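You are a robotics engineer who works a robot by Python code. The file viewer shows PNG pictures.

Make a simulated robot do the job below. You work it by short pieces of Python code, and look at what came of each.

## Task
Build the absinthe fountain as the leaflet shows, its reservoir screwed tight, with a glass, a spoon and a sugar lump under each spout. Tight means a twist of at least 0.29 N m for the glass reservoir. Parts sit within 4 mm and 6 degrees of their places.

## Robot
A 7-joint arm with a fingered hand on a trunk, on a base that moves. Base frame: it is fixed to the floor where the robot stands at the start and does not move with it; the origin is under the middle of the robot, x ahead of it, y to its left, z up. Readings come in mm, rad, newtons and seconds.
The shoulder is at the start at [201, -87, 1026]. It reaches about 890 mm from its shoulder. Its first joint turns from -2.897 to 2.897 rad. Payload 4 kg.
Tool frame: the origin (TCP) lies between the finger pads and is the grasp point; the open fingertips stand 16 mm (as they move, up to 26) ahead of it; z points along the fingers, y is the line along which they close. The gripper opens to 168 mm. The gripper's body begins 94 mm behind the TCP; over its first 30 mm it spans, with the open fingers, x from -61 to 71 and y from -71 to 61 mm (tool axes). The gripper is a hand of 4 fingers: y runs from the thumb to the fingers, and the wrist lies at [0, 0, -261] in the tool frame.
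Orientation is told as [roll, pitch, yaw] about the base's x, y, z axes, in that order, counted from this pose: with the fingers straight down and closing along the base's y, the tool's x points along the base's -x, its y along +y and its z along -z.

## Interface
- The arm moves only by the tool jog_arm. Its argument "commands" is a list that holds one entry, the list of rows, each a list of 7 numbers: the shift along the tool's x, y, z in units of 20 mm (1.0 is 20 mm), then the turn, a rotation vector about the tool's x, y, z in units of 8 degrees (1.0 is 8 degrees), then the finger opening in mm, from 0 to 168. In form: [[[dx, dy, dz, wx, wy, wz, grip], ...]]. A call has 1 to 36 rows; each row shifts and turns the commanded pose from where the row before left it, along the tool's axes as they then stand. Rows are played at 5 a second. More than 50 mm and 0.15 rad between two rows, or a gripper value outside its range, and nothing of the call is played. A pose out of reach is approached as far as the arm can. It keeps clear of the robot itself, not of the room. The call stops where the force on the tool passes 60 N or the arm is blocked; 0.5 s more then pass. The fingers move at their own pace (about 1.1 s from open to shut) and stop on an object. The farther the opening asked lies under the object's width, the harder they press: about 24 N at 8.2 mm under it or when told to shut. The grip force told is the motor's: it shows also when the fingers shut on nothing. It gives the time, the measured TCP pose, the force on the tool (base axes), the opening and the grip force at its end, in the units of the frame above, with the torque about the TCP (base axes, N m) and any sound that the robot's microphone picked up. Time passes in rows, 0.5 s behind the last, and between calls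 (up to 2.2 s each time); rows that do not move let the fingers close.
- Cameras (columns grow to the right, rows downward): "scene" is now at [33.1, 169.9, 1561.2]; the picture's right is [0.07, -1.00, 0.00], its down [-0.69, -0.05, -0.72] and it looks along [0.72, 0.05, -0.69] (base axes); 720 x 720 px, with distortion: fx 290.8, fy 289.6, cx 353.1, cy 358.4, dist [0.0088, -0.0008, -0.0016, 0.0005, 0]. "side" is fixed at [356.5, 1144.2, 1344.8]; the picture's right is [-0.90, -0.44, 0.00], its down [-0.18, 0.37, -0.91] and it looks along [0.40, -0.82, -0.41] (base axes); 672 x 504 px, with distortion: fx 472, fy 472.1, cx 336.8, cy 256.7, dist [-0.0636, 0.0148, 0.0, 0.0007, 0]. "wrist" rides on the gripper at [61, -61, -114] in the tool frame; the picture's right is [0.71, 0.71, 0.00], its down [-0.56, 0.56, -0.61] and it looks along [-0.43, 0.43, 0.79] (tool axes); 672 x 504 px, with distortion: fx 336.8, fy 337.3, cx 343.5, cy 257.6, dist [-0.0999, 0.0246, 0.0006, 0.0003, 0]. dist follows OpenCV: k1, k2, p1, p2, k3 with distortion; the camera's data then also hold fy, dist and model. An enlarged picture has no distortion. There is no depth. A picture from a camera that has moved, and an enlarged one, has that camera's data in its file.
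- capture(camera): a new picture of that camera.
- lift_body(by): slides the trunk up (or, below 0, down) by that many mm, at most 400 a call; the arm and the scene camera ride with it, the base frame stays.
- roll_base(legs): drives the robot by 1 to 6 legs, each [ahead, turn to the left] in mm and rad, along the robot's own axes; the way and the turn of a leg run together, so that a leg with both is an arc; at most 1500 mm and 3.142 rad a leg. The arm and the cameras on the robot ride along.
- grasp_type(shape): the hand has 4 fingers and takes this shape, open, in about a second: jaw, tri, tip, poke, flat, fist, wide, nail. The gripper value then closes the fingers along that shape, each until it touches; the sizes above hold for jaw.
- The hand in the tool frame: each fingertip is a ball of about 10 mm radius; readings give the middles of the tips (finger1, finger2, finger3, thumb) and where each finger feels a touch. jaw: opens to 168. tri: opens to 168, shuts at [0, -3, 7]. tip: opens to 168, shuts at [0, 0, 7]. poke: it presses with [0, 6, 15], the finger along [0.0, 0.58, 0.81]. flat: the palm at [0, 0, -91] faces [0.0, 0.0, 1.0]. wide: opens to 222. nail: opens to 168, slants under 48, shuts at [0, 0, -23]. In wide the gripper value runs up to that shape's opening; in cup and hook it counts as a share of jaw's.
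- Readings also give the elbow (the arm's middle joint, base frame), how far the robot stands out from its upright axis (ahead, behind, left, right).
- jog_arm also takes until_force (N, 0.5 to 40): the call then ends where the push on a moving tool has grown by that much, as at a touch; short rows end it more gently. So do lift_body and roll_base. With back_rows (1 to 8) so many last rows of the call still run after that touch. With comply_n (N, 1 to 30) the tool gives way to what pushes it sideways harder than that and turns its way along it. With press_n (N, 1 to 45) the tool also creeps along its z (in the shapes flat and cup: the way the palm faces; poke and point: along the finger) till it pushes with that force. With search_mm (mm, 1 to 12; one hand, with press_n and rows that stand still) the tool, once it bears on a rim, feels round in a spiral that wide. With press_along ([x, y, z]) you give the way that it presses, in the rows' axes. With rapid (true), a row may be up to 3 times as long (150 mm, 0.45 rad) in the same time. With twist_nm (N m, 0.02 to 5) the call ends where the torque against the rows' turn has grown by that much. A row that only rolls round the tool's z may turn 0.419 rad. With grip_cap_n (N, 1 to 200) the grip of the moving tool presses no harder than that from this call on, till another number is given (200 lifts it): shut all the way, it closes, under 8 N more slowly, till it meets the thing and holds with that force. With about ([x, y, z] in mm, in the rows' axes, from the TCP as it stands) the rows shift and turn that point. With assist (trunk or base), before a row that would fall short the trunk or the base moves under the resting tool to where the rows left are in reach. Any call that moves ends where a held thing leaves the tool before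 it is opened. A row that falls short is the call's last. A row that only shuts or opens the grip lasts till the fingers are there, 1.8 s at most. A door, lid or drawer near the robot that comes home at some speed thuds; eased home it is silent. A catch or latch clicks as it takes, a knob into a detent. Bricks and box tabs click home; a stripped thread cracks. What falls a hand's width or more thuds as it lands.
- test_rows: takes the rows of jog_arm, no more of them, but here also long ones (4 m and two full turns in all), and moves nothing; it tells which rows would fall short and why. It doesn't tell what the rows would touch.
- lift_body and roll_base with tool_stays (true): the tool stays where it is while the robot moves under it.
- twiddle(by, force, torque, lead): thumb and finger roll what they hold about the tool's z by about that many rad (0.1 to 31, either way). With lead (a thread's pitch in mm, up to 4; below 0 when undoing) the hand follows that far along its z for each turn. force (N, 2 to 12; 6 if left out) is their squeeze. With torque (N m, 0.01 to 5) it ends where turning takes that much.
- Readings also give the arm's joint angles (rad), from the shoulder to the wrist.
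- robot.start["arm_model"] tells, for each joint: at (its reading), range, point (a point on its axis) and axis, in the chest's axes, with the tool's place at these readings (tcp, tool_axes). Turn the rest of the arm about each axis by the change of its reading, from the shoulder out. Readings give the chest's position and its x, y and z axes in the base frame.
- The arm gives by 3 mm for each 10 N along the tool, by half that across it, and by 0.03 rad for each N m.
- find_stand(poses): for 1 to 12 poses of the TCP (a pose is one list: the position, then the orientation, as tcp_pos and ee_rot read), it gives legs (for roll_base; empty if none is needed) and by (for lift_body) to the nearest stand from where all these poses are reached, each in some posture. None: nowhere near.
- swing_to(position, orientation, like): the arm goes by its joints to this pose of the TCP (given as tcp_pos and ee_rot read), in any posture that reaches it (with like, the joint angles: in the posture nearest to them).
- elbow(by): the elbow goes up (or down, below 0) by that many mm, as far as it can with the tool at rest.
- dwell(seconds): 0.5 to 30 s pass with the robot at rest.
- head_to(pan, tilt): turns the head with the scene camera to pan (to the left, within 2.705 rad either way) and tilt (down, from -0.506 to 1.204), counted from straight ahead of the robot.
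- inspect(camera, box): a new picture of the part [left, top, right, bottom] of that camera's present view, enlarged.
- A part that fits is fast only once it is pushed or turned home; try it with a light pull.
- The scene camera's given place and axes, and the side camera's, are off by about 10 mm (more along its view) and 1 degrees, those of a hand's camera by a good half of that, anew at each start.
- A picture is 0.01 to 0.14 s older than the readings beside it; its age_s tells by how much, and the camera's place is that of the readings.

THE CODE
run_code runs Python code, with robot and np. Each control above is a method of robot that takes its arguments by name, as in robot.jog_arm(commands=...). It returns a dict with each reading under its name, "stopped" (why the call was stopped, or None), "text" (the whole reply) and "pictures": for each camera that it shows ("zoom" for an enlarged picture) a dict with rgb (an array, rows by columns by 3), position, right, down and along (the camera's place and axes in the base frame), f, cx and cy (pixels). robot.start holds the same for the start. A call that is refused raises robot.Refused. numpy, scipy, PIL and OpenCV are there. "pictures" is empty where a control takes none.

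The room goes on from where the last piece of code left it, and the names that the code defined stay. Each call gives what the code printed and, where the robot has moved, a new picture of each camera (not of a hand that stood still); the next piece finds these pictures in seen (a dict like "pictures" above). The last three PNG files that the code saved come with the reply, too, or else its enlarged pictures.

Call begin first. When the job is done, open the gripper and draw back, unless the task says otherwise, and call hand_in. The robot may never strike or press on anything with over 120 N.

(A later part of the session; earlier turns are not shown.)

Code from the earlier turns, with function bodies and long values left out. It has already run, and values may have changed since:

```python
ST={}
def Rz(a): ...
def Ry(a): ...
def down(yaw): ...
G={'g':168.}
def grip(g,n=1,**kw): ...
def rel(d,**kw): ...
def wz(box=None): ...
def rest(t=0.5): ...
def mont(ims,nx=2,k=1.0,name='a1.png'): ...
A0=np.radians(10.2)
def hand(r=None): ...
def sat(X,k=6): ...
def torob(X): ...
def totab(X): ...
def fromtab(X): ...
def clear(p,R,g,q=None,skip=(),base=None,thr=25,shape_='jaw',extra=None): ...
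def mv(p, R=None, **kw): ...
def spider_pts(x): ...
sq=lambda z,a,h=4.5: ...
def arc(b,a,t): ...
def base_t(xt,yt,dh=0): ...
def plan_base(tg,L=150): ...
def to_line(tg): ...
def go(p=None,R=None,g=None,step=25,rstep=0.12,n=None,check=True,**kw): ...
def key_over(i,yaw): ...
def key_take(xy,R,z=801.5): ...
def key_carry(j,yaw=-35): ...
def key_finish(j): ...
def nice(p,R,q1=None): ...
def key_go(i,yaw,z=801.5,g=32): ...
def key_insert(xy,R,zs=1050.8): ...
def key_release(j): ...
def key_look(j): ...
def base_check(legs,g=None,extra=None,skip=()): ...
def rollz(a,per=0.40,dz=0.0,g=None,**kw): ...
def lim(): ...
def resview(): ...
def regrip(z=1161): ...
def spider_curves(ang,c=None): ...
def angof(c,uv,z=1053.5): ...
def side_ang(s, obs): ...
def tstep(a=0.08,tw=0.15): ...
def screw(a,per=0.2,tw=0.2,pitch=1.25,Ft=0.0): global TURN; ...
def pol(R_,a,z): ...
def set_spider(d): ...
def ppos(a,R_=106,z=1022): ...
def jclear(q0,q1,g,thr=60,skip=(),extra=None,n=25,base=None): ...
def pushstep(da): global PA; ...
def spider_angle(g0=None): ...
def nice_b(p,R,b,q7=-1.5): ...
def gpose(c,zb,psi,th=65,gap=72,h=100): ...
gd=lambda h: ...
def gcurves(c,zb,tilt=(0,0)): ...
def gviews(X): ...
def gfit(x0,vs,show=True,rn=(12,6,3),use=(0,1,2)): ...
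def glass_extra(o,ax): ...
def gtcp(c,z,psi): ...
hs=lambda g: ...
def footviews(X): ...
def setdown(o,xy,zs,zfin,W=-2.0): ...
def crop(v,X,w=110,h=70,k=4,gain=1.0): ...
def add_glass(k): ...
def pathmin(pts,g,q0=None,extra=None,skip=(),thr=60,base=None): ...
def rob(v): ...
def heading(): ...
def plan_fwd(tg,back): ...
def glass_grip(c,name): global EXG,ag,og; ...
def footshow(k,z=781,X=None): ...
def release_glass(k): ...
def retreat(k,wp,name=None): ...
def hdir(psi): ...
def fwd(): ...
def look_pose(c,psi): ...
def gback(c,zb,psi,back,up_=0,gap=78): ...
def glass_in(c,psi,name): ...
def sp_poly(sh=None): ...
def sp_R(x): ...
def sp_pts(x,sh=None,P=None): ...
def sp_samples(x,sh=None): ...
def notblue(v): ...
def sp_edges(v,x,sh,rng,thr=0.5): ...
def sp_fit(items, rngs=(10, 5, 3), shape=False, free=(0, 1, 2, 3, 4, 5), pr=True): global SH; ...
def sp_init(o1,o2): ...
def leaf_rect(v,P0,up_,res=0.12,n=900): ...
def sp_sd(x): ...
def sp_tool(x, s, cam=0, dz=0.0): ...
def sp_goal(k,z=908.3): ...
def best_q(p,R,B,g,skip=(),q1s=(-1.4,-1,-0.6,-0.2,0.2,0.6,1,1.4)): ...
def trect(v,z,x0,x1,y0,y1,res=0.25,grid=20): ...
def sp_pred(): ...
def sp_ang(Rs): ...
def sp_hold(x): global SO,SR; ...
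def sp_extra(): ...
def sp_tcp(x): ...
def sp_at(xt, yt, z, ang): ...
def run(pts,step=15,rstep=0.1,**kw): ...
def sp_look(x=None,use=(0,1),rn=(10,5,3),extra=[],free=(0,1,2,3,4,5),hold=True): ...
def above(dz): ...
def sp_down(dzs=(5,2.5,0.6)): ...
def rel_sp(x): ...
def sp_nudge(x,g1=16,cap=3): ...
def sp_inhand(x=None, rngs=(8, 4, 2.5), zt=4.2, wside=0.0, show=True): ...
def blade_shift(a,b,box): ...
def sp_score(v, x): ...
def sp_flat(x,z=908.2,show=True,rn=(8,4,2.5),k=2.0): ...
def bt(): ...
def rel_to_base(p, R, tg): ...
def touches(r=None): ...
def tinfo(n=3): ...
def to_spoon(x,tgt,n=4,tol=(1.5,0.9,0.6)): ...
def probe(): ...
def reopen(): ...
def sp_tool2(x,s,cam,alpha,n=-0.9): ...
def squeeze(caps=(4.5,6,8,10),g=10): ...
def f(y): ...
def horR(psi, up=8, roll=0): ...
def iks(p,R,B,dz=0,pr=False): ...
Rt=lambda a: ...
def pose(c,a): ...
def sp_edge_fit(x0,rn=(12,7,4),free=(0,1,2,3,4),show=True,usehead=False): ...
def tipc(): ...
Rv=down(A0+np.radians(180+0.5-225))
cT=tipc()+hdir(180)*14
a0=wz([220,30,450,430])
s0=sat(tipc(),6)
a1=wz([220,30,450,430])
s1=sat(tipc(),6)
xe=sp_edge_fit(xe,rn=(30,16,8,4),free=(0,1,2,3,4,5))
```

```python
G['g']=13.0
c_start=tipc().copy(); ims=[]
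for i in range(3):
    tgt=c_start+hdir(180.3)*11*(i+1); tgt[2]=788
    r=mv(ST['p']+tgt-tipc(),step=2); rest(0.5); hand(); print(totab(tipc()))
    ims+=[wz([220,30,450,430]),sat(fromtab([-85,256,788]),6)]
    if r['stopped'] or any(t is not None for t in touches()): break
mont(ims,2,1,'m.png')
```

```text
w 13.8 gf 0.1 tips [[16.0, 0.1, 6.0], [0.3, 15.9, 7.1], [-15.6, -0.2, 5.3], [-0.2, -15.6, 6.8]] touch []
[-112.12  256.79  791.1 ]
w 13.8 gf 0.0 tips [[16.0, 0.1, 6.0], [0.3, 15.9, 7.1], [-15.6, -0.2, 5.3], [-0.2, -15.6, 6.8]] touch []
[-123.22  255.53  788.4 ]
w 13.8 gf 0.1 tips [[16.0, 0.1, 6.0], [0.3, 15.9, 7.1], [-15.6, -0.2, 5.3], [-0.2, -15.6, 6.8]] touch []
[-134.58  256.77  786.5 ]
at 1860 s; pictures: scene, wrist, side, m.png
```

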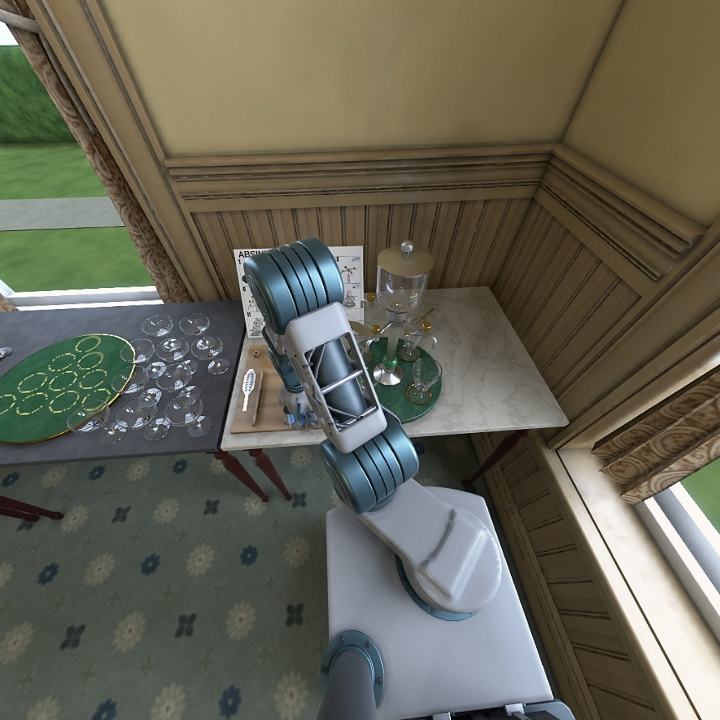

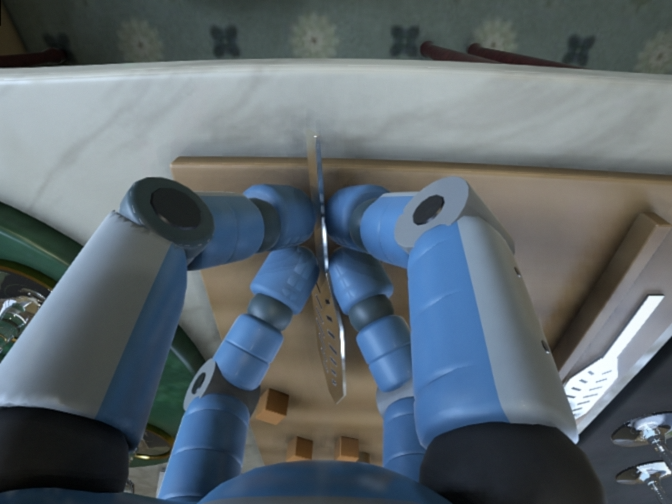

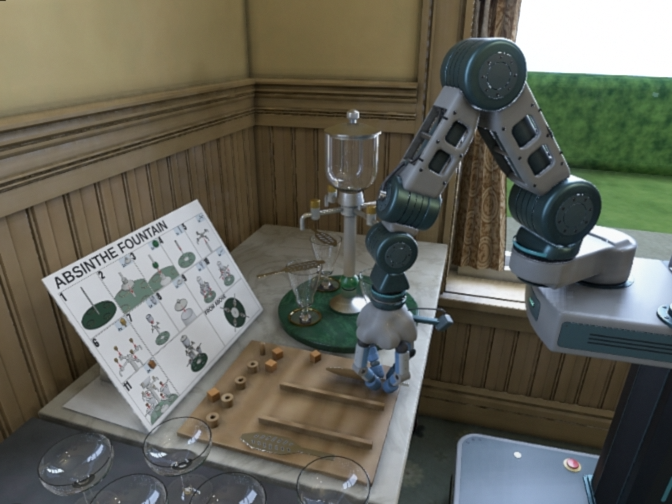

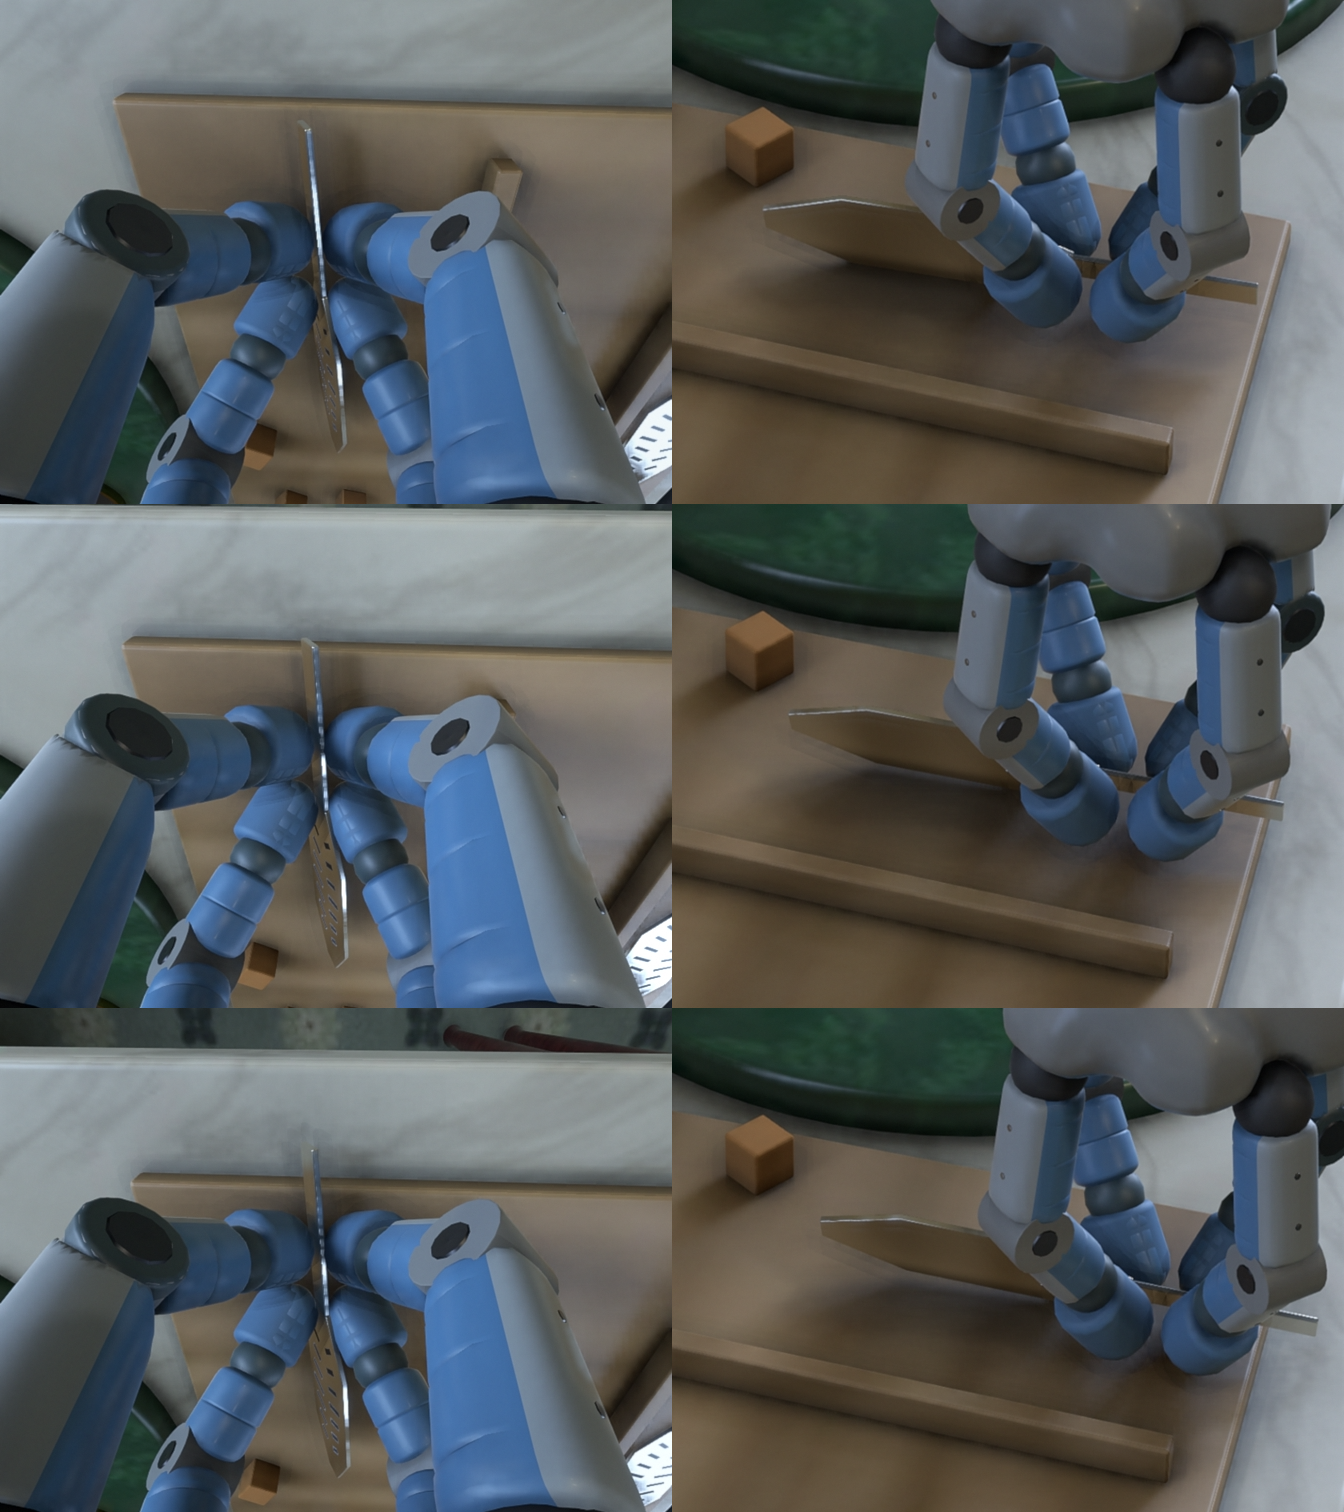

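```python
def erect():
    grip(8,4,grip_cap_n=4); hand()
def loosen():
    grip(8,3,grip_cap_n=1); r=grip(8,2); hand(); return ST['grip_width']
mv(ST['p']+[0,0,788.3-tipc()[2]],step=1)
erect()
x0=xe.copy(); x0[:3]+=hdir(180)*19; x0[2]=788.4; x0[4]=0
xe=sp_edge_fit(x0,rn=(20,12,7,4),free=(0,1,2,3,4,5))
w_=loosen()
```

```text
w 13.5 gf 4.2 tips [[12.9, 0.2, 5.2], [0.2, 12.5, 5.0], [-12.5, 0.2, 5.1], [0.2, -13.7, 5.1]] touch ['touch: [[6.9, -4.2, 4.6], [-4.5, 6.8, 4.8], [-6.8, 5.3, 4.5], [5.4, -8.6, 4.4]]']
tab [-76.59 258.02 788.76] [180.71  -0.31 -89.36] tips at [57.13  2.14 -0.94] med 0.27 44
w 12.7 gf 1.1 tips [[13.8, -0.2, 5.8], [0.1, 14.3, 6.4], [-14.7, -0.3, 5.8], [-0.3, -14.4, 7.9]] touch []
at 1863 s; pictures: scene, wrist, side, m.png
```

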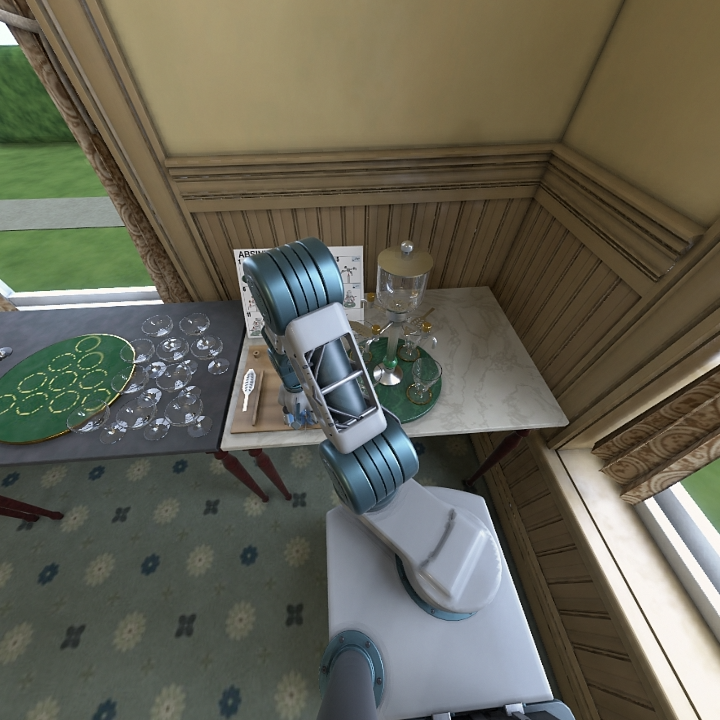

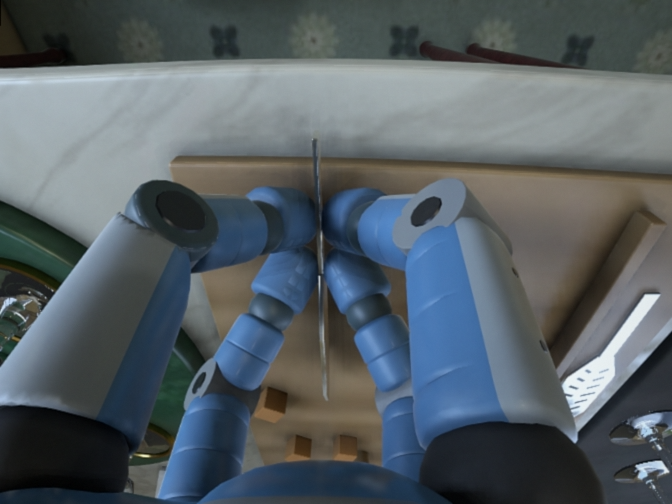

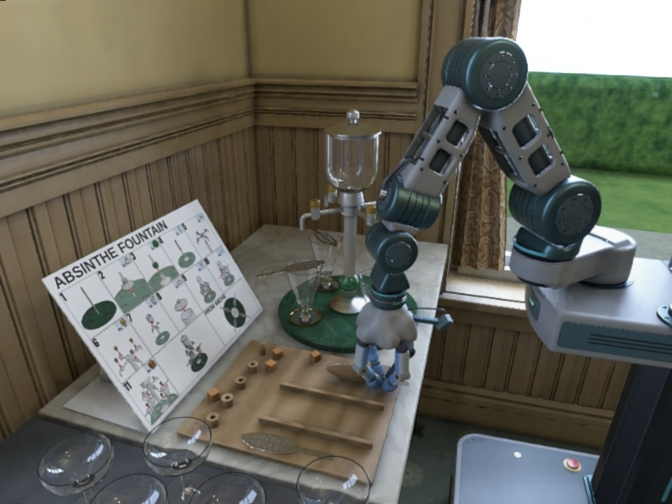

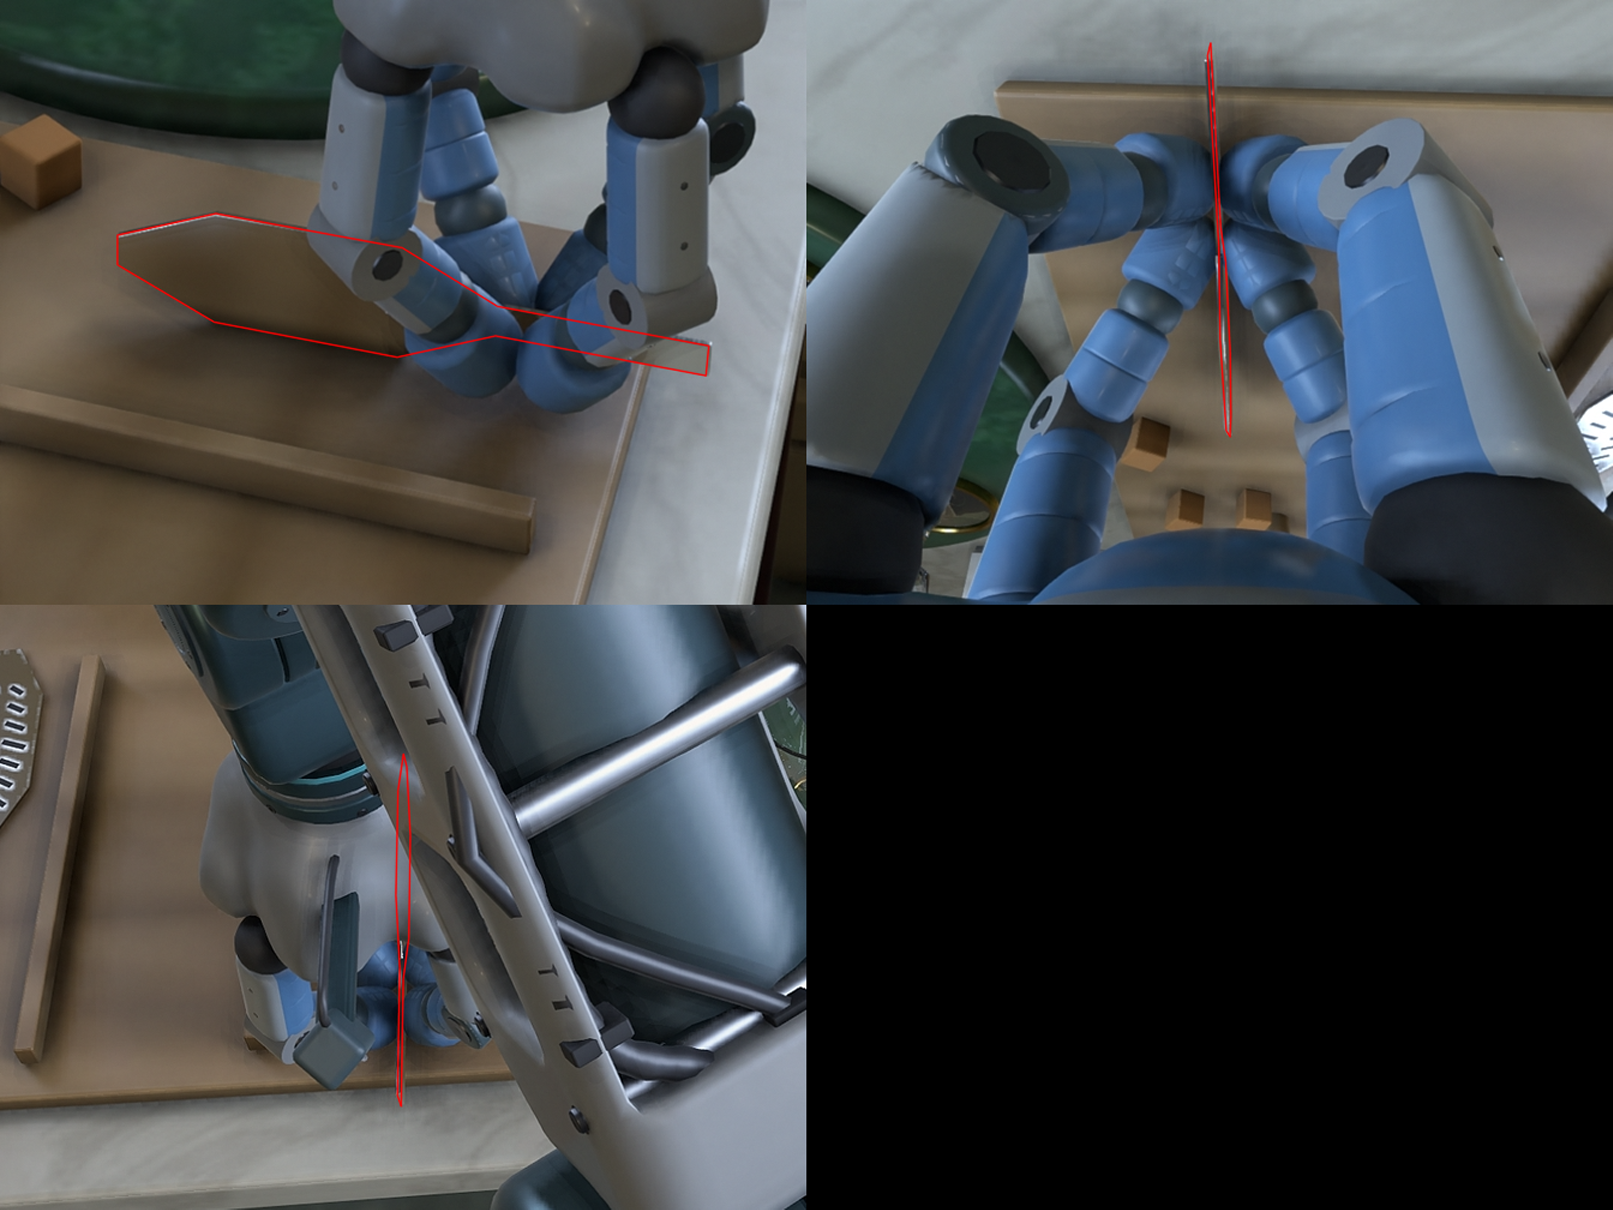

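```python
G['g']=12.5
r=rel(hdir(180.5)*14+[0,0,-0.5],step=3.5,check=False); hand(); print(totab(tipc()))
if r['stopped']: 
    G['g']=12.5; r=rel(hdir(180.5)*13,step=3.5,check=False); hand(); print(totab(tipc()))
a0=wz([220,30,450,430])
dz=788.3-tipc()[2]
if abs(dz)>1: rel([0,0,dz],step=1,check=False)
erect()
best=[]
for d_ in (0,6,12):
    x0=xe.copy(); x0[:3]+=hdir(180)*d_; best.append(sp_edge_fit(x0,rn=(14,8,4),free=(0,1,2,3,4,5),show=(d_==6)))
```

```text
w 12.4 gf 0.1 tips [[16.4, 0.1, 7.1], [0.7, 15.6, 7.2], [-16.0, 0.1, 6.4], [0.6, -15.8, 7.1]] touch []
[-149.66  257.65  786.8 ]
w 12.4 gf 4.3 tips [[11.7, 0.5, 4.7], [0.0, 12.6, 5.4], [-12.6, 0.0, 5.7], [0.3, -13.0, 5.2]] touch ['touch: [[6.9, -2.4, 4.7], [-2.8, 7.3, 4.8], [-7.8, 4.5, 4.2], [4.6, -8.5, 4.3]]']
tab [-78.35 258.59 789.91] [181.43   0.13 -91.24] tips at [69.49  1.79 -0.73] med 0.41 46
tab [-78.35 258.65 789.92] [181.48   0.   -91.16] tips at [69.5   1.63 -0.74] med 0.46 46
tab [-79.28 257.37 788.87] [180.6    0.81 -90.93] tips at [68.54  1.56 -0.94] med 0.3 41
at 1866 s; pictures: scene, wrist, side, m.png
```

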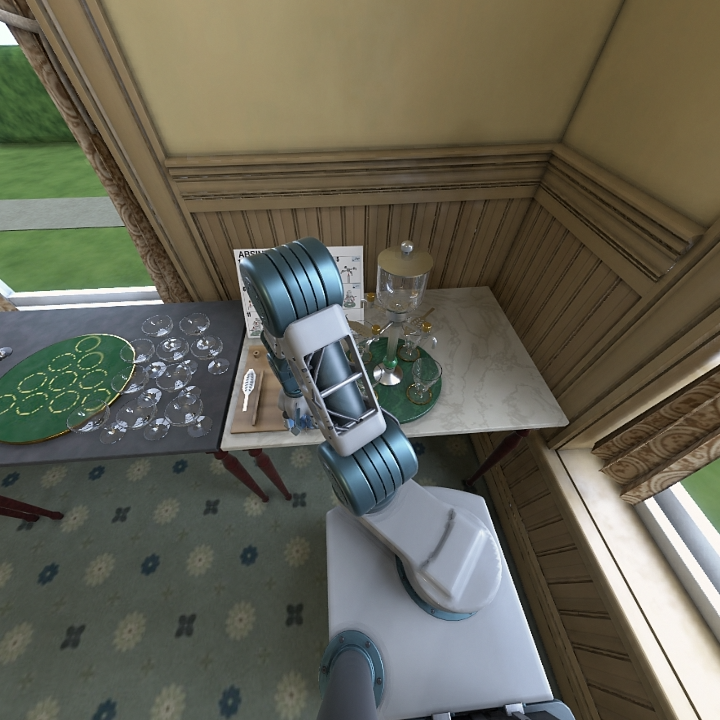

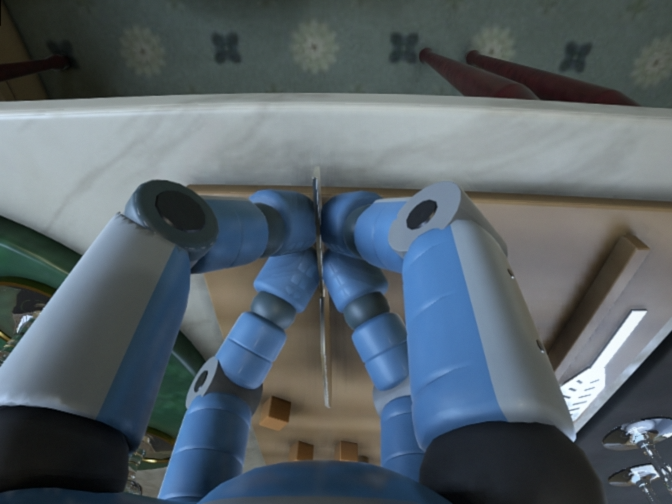

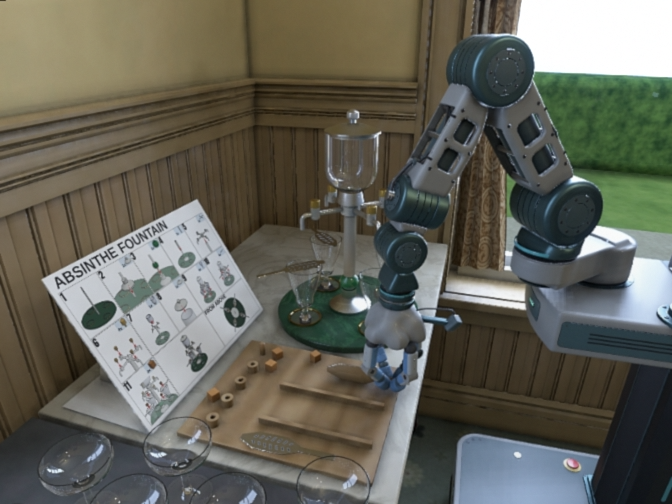

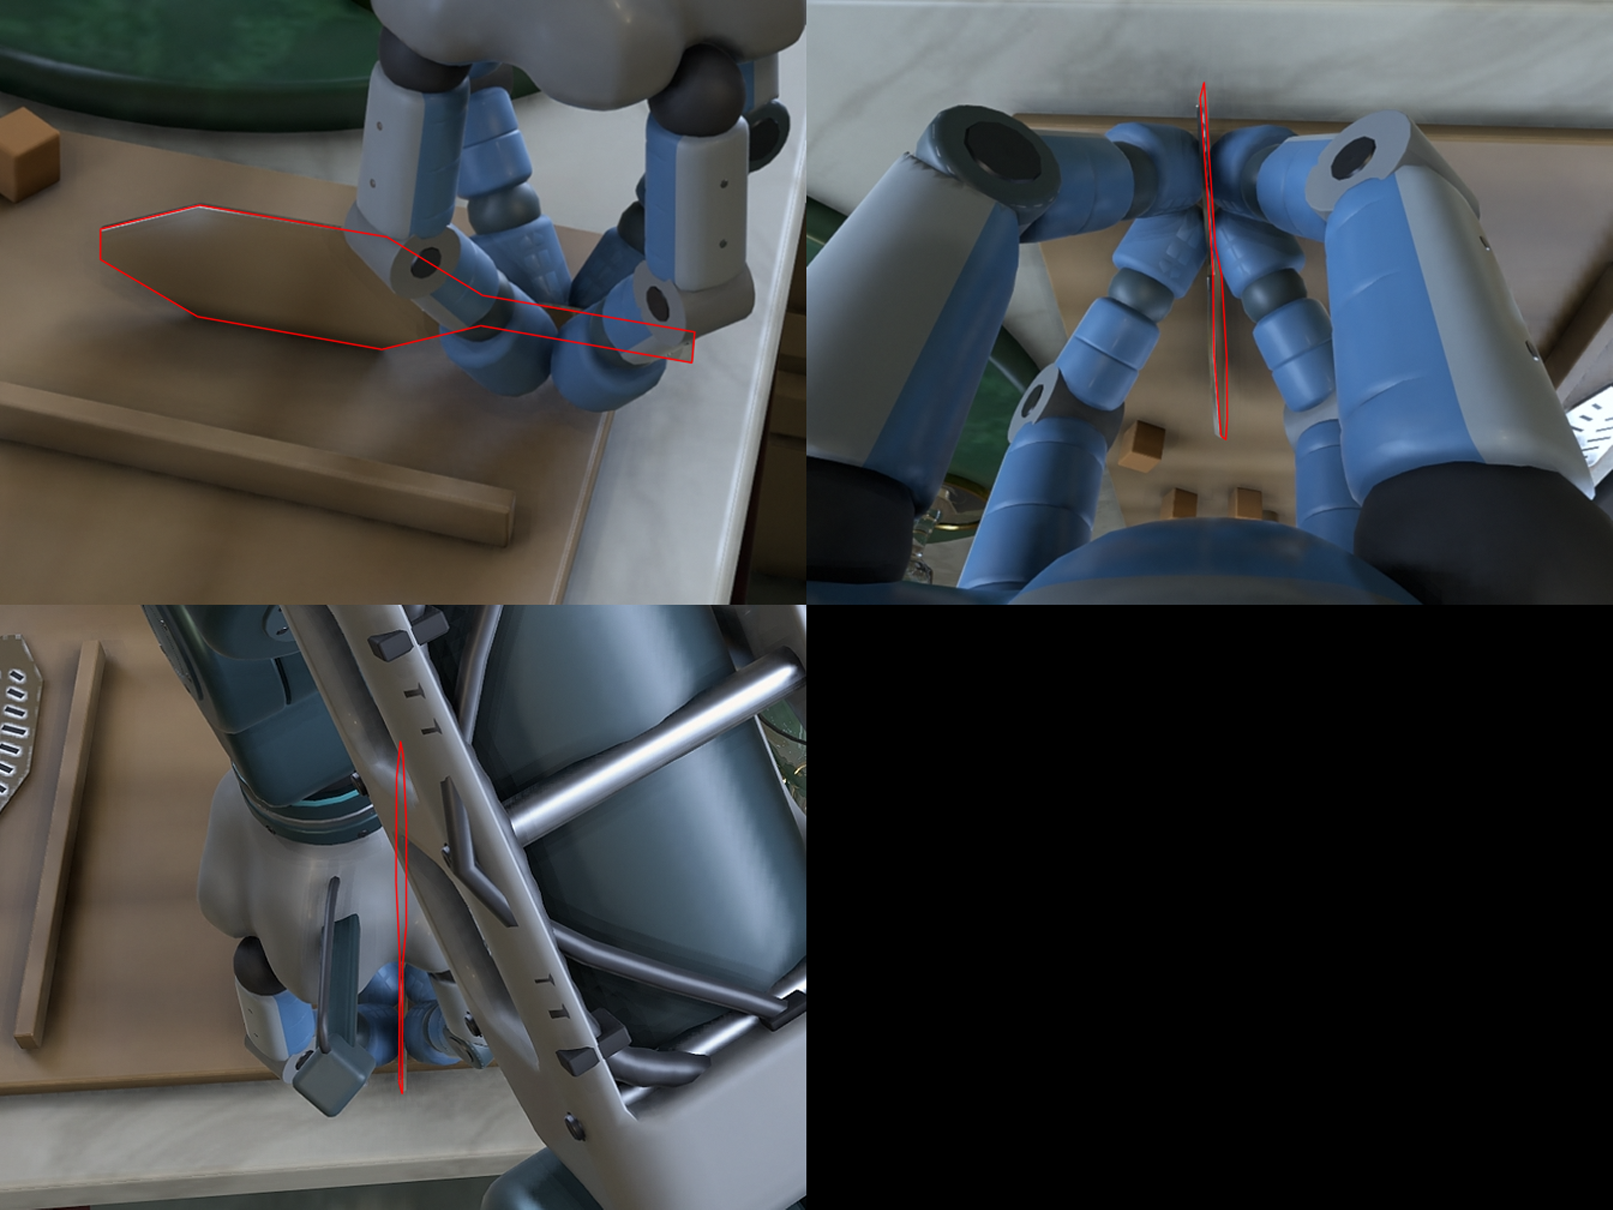

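```python
xe=best[2].copy(); xe[:3]+=hdir(0)*1.5; sp_hold(xe)
GOAL=sp_goal(0,908.3); pg,Rg=sp_tcp(GOAL); print(totab(pg),Rz(-A0)@Rg[:,2],Rz(-A0)@Rg@[.707,-.707,0])
for g_ in (4,20,30): print(g_,clear(pg,Rg,g_,None,thr=60))
for cap_ in (8,14,20):
    grip(0,3,grip_cap_n=cap_); hand()
r=rel([0,0,8],step=2,check=False); hand(); rest(1.0)
xe2=sp_edge_fit(sp_pred(),rn=(20,12,7,4),free=(0,1,2,3,4,5))
```

```text
tips middle on spoon: s 70.0 t 1.6 n -1.0
[-134.   -127.76  907.22] [ 0.71 -0.7   0.02] [-0.7  -0.71 -0.  ]
4 [(7.0, 'G0', 'f1')]
20 [(2.7, 'G0', 'f1'), (59.1, 'spider', 'k2')]
30 [(0.6, 'G0', 'f1'), (55.6, 'spider', 'k2')]
w 12.1 gf 8.1 tips [[11.7, 0.5, 4.7], [0.0, 12.1, 5.4], [-12.4, 0.3, 4.2], [-0.3, -12.2, 4.6]] touch ['touch: [[6.1, -2.1, 4.9], [-2.3, 6.3, 5.3], [-6.4, 4.0, 5.1], [3.5, -7.3, 5.0]]']
w 11.3 gf 14.2 tips [[10.4, 0.0, 5.1], [0.0, 10.6, 5.4], [-10.5, 0.5, 5.3], [-0.3, -12.2, 4.6]] touch ['touch: [[6.4, -1.6, 5.2], [-2.4, 5.8, 4.3], [-5.6, 3.0, 5.5], [3.5, -7.3, 5.2]]']
w 12.0 gf 19.5 tips [[9.9, -0.6, 3.7], [-0.2, 9.9, 4.1], [-10.5, 0.5, 5.3], [-0.3, -10.3, 4.3]] touch ['touch: [[5.9, -2.0, 4.1], [-1.4, 5.6, 3.7], [-5.2, 3.2, 4.5], [3.0, -6.4, 4.3]]']
w 12.4 gf 19.8 tips [[9.9, -0.6, 3.7], [-0.2, 9.9, 4.1], [-10.5, 0.5, 5.3], [-0.3, -10.3, 4.3]] touch ['touch: [[6.0, -1.9, 3.9], [-2.3, 6.4, 4.3], [-6.3, 2.8, 3.9], [3.2, -5.9, 3.8]]']
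tab [-76.98 255.73 794.17] [-179.3     1.71  -90.99] tips at [71.18  1.51 -0.87] med 0.23 44
at 1871 s; pictures: scene, wrist, side, m.png
```

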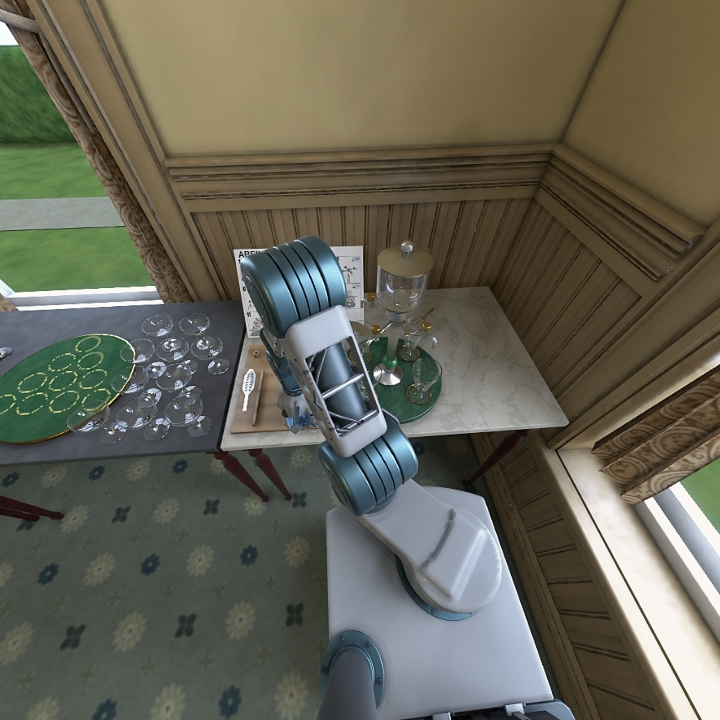

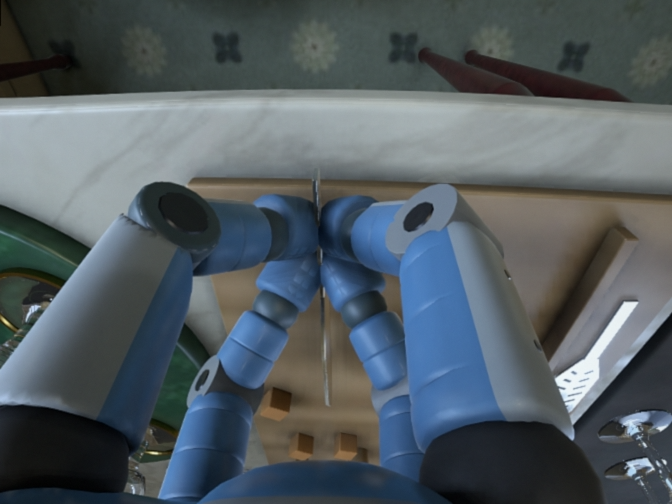

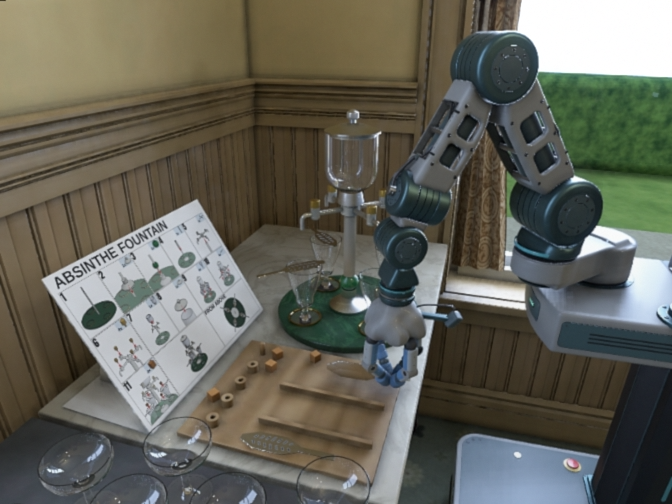

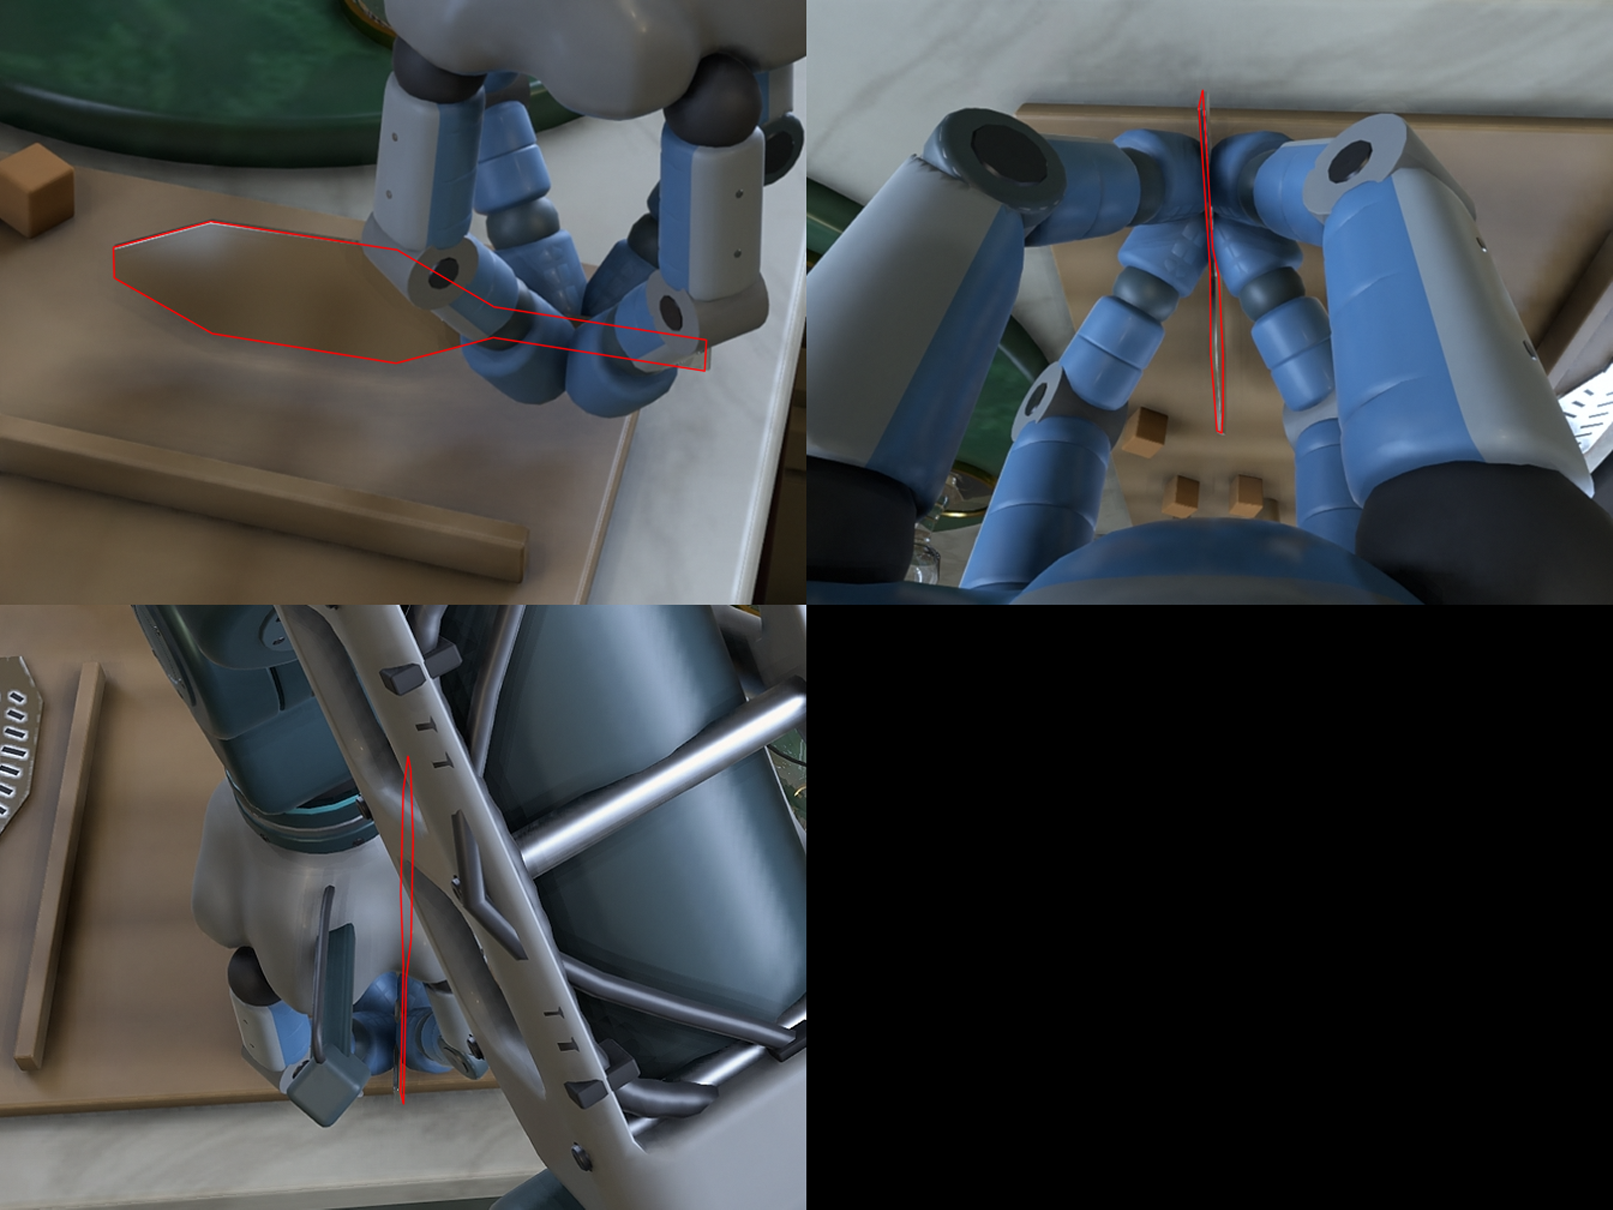

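```python
sp_hold(xe2); rest(5); xe3=sp_edge_fit(sp_pred(),rn=(7,4),free=(0,1,2,3,4,5),show=False); sp_hold(xe3)
# set it down level, 25 mm farther in
xt=xe3.copy(); xt[4]=0; xt[:3]+=hdir(0)*25; xt[2]=793; go(*sp_tcp(xt),step=4)
xt[2]=788.4; mv(*sp_tcp(xt),step=1); rest(0.5); print(totab(sp_pred()[:3]),ST['force'])
grip(8,2,grip_cap_n=8); grip(8,2,grip_cap_n=4); w_=loosen()
xe=sp_edge_fit(sp_pred(),rn=(14,8,4),free=(0,1,2,3,4,5))
```

```text
tips middle on spoon: s 71.2 t 1.5 n -0.9
tab [-77.16 256.13 795.11] [-179.      1.19  -91.27] tips at [70.99  1.8  -0.82] med 0.27 44
tips middle on spoon: s 71.0 t 1.8 n -0.8
[-50.27 255.28 787.77] [0.3, -1.1, -0.2]
w 12.1 gf 1.2 tips [[14.2, 0.6, 6.3], [-0.1, 12.9, 5.8], [-15.2, 0.5, 5.9], [-0.1, -15.1, 6.0]] touch ['touch: [-, [-5.9, 7.7, 5.5], [-8.1, 6.3, 5.4], [6.2, -8.0, 6.0]]']
tab [-49.83 255.26 789.51] [-179.12   -3.51  -92.88] tips at [71.52 -0.64 -0.76] med 0.46 47
at 1884 s; pictures: scene, wrist, side, m.png
```

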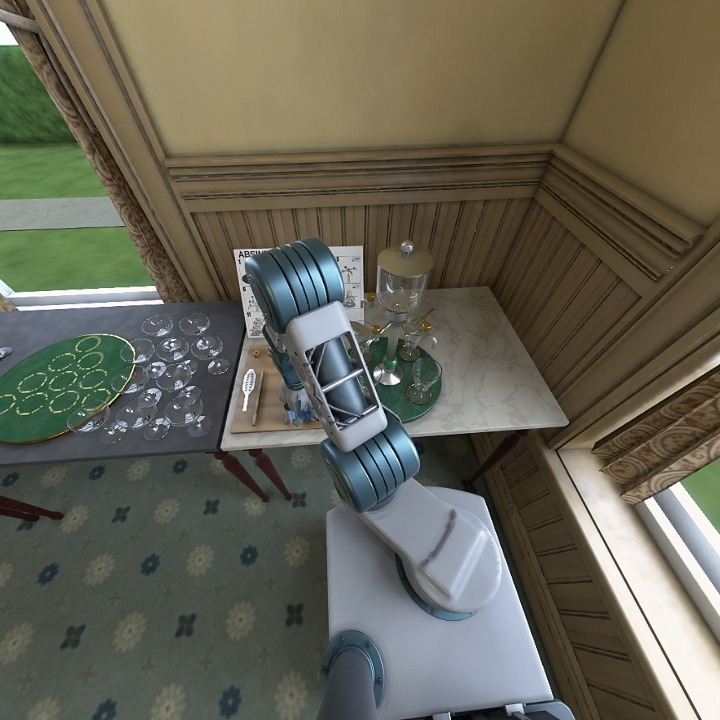

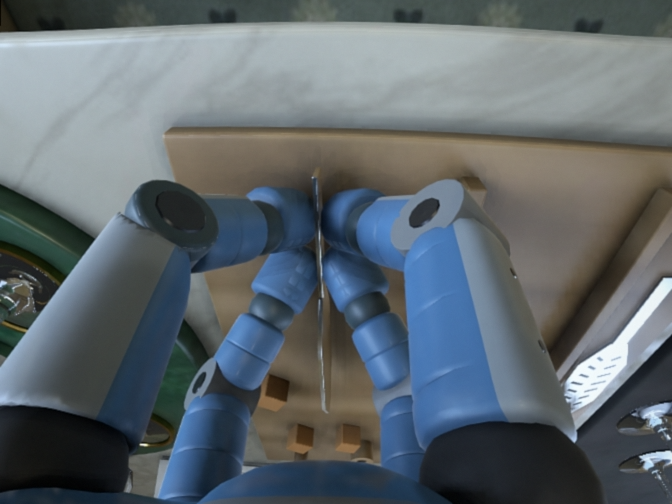

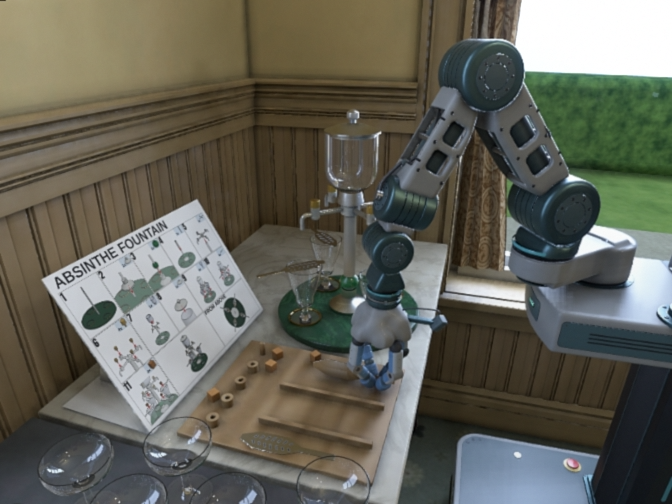

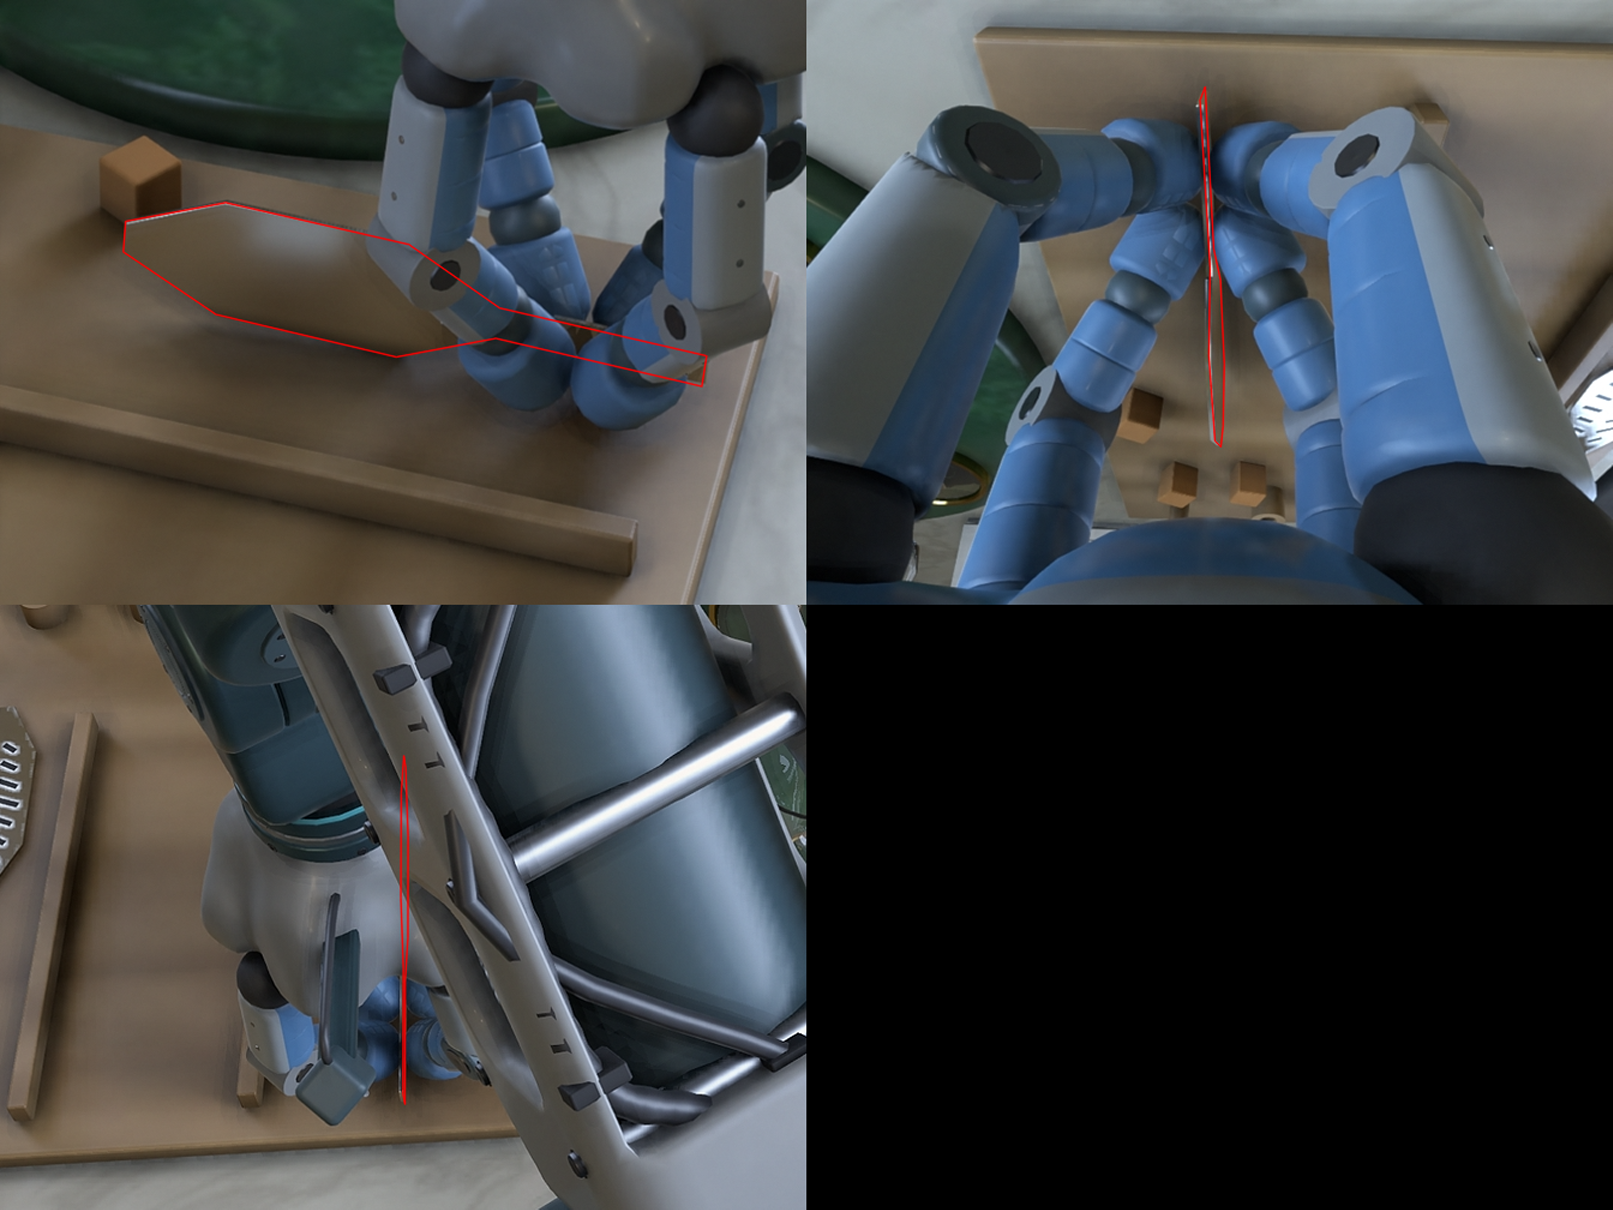

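```python
print(totab(tipc()))
G['g']=8; rel([0,0,788.3-tipc()[2]],step=1,check=False); rest(0.5); print(totab(tipc()))
grip(13,2); hand()
c1=tipc()+hdir(180.7)*10; c1[2]=788.0
Rl=Rz(A0+np.radians(180.7))@Ry(np.radians(7))@down(np.radians(-225)); print(Rz(-A0)@Rl[:,2])
G['g']=13; r=mv(c1-Rl@[0,0,5.5],Rl,step=2.5); hand(); print(totab(tipc()))
dz=788.3-tipc()[2]
if abs(dz)>1: rel([0,0,dz*0.8],step=1,check=False)
erect()
x0=xe.copy(); x0[4]=0; x0[2]=788.5
best=[]
for d_ in (0,5,10):
    x1=x0.copy(); x1[:3]+=hdir(180)*d_; best.append(sp_edge_fit(x1,rn=(14,8,4),free=(0,1,2,3,4,5),show=(d_==5)))
```

```text
[-121.27  254.89  786.3 ]
[-121.75  255.59  787.9 ]
w 11.9 gf 0.1 tips [[14.7, -0.5, 5.9], [0.1, 15.2, 7.9], [-16.4, 0.5, 6.7], [-0.1, -15.1, 6.0]] touch []
[ 0.12  0.   -0.99]
w 12.5 gf 0.1 tips [[15.7, 0.2, 7.4], [0.3, 15.9, 6.8], [-16.4, 0.5, 6.7], [0.2, -16.0, 5.6]] touch []
[-130.9   254.75  786.04]
w 11.6 gf 4.3 tips [[12.4, -1.5, 5.1], [-0.8, 13.3, 6.4], [-13.3, -0.2, 6.2], [-0.3, -13.2, 5.2]] touch ['touch: [[6.2, -2.6, 4.2], [-4.0, 7.7, 6.1], [-7.3, 5.6, 6.1], [4.1, -6.4, 6.4]]']
tab [-50.08 257.44 788.99] [-178.84    0.5   -90.76] tips at [82.03  0.58 -0.92] med 0.28 46
tab [-50.1  257.47 788.92] [-178.82    0.45  -90.75] tips at [82.01  0.43 -0.93] med 0.24 46
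tab [-50.09 257.42 788.83] [-178.86    0.48  -90.97] tips at [82.02  0.39 -0.92] med 0.29 46
at 1889 s; pictures: scene, wrist, side, m.png
```

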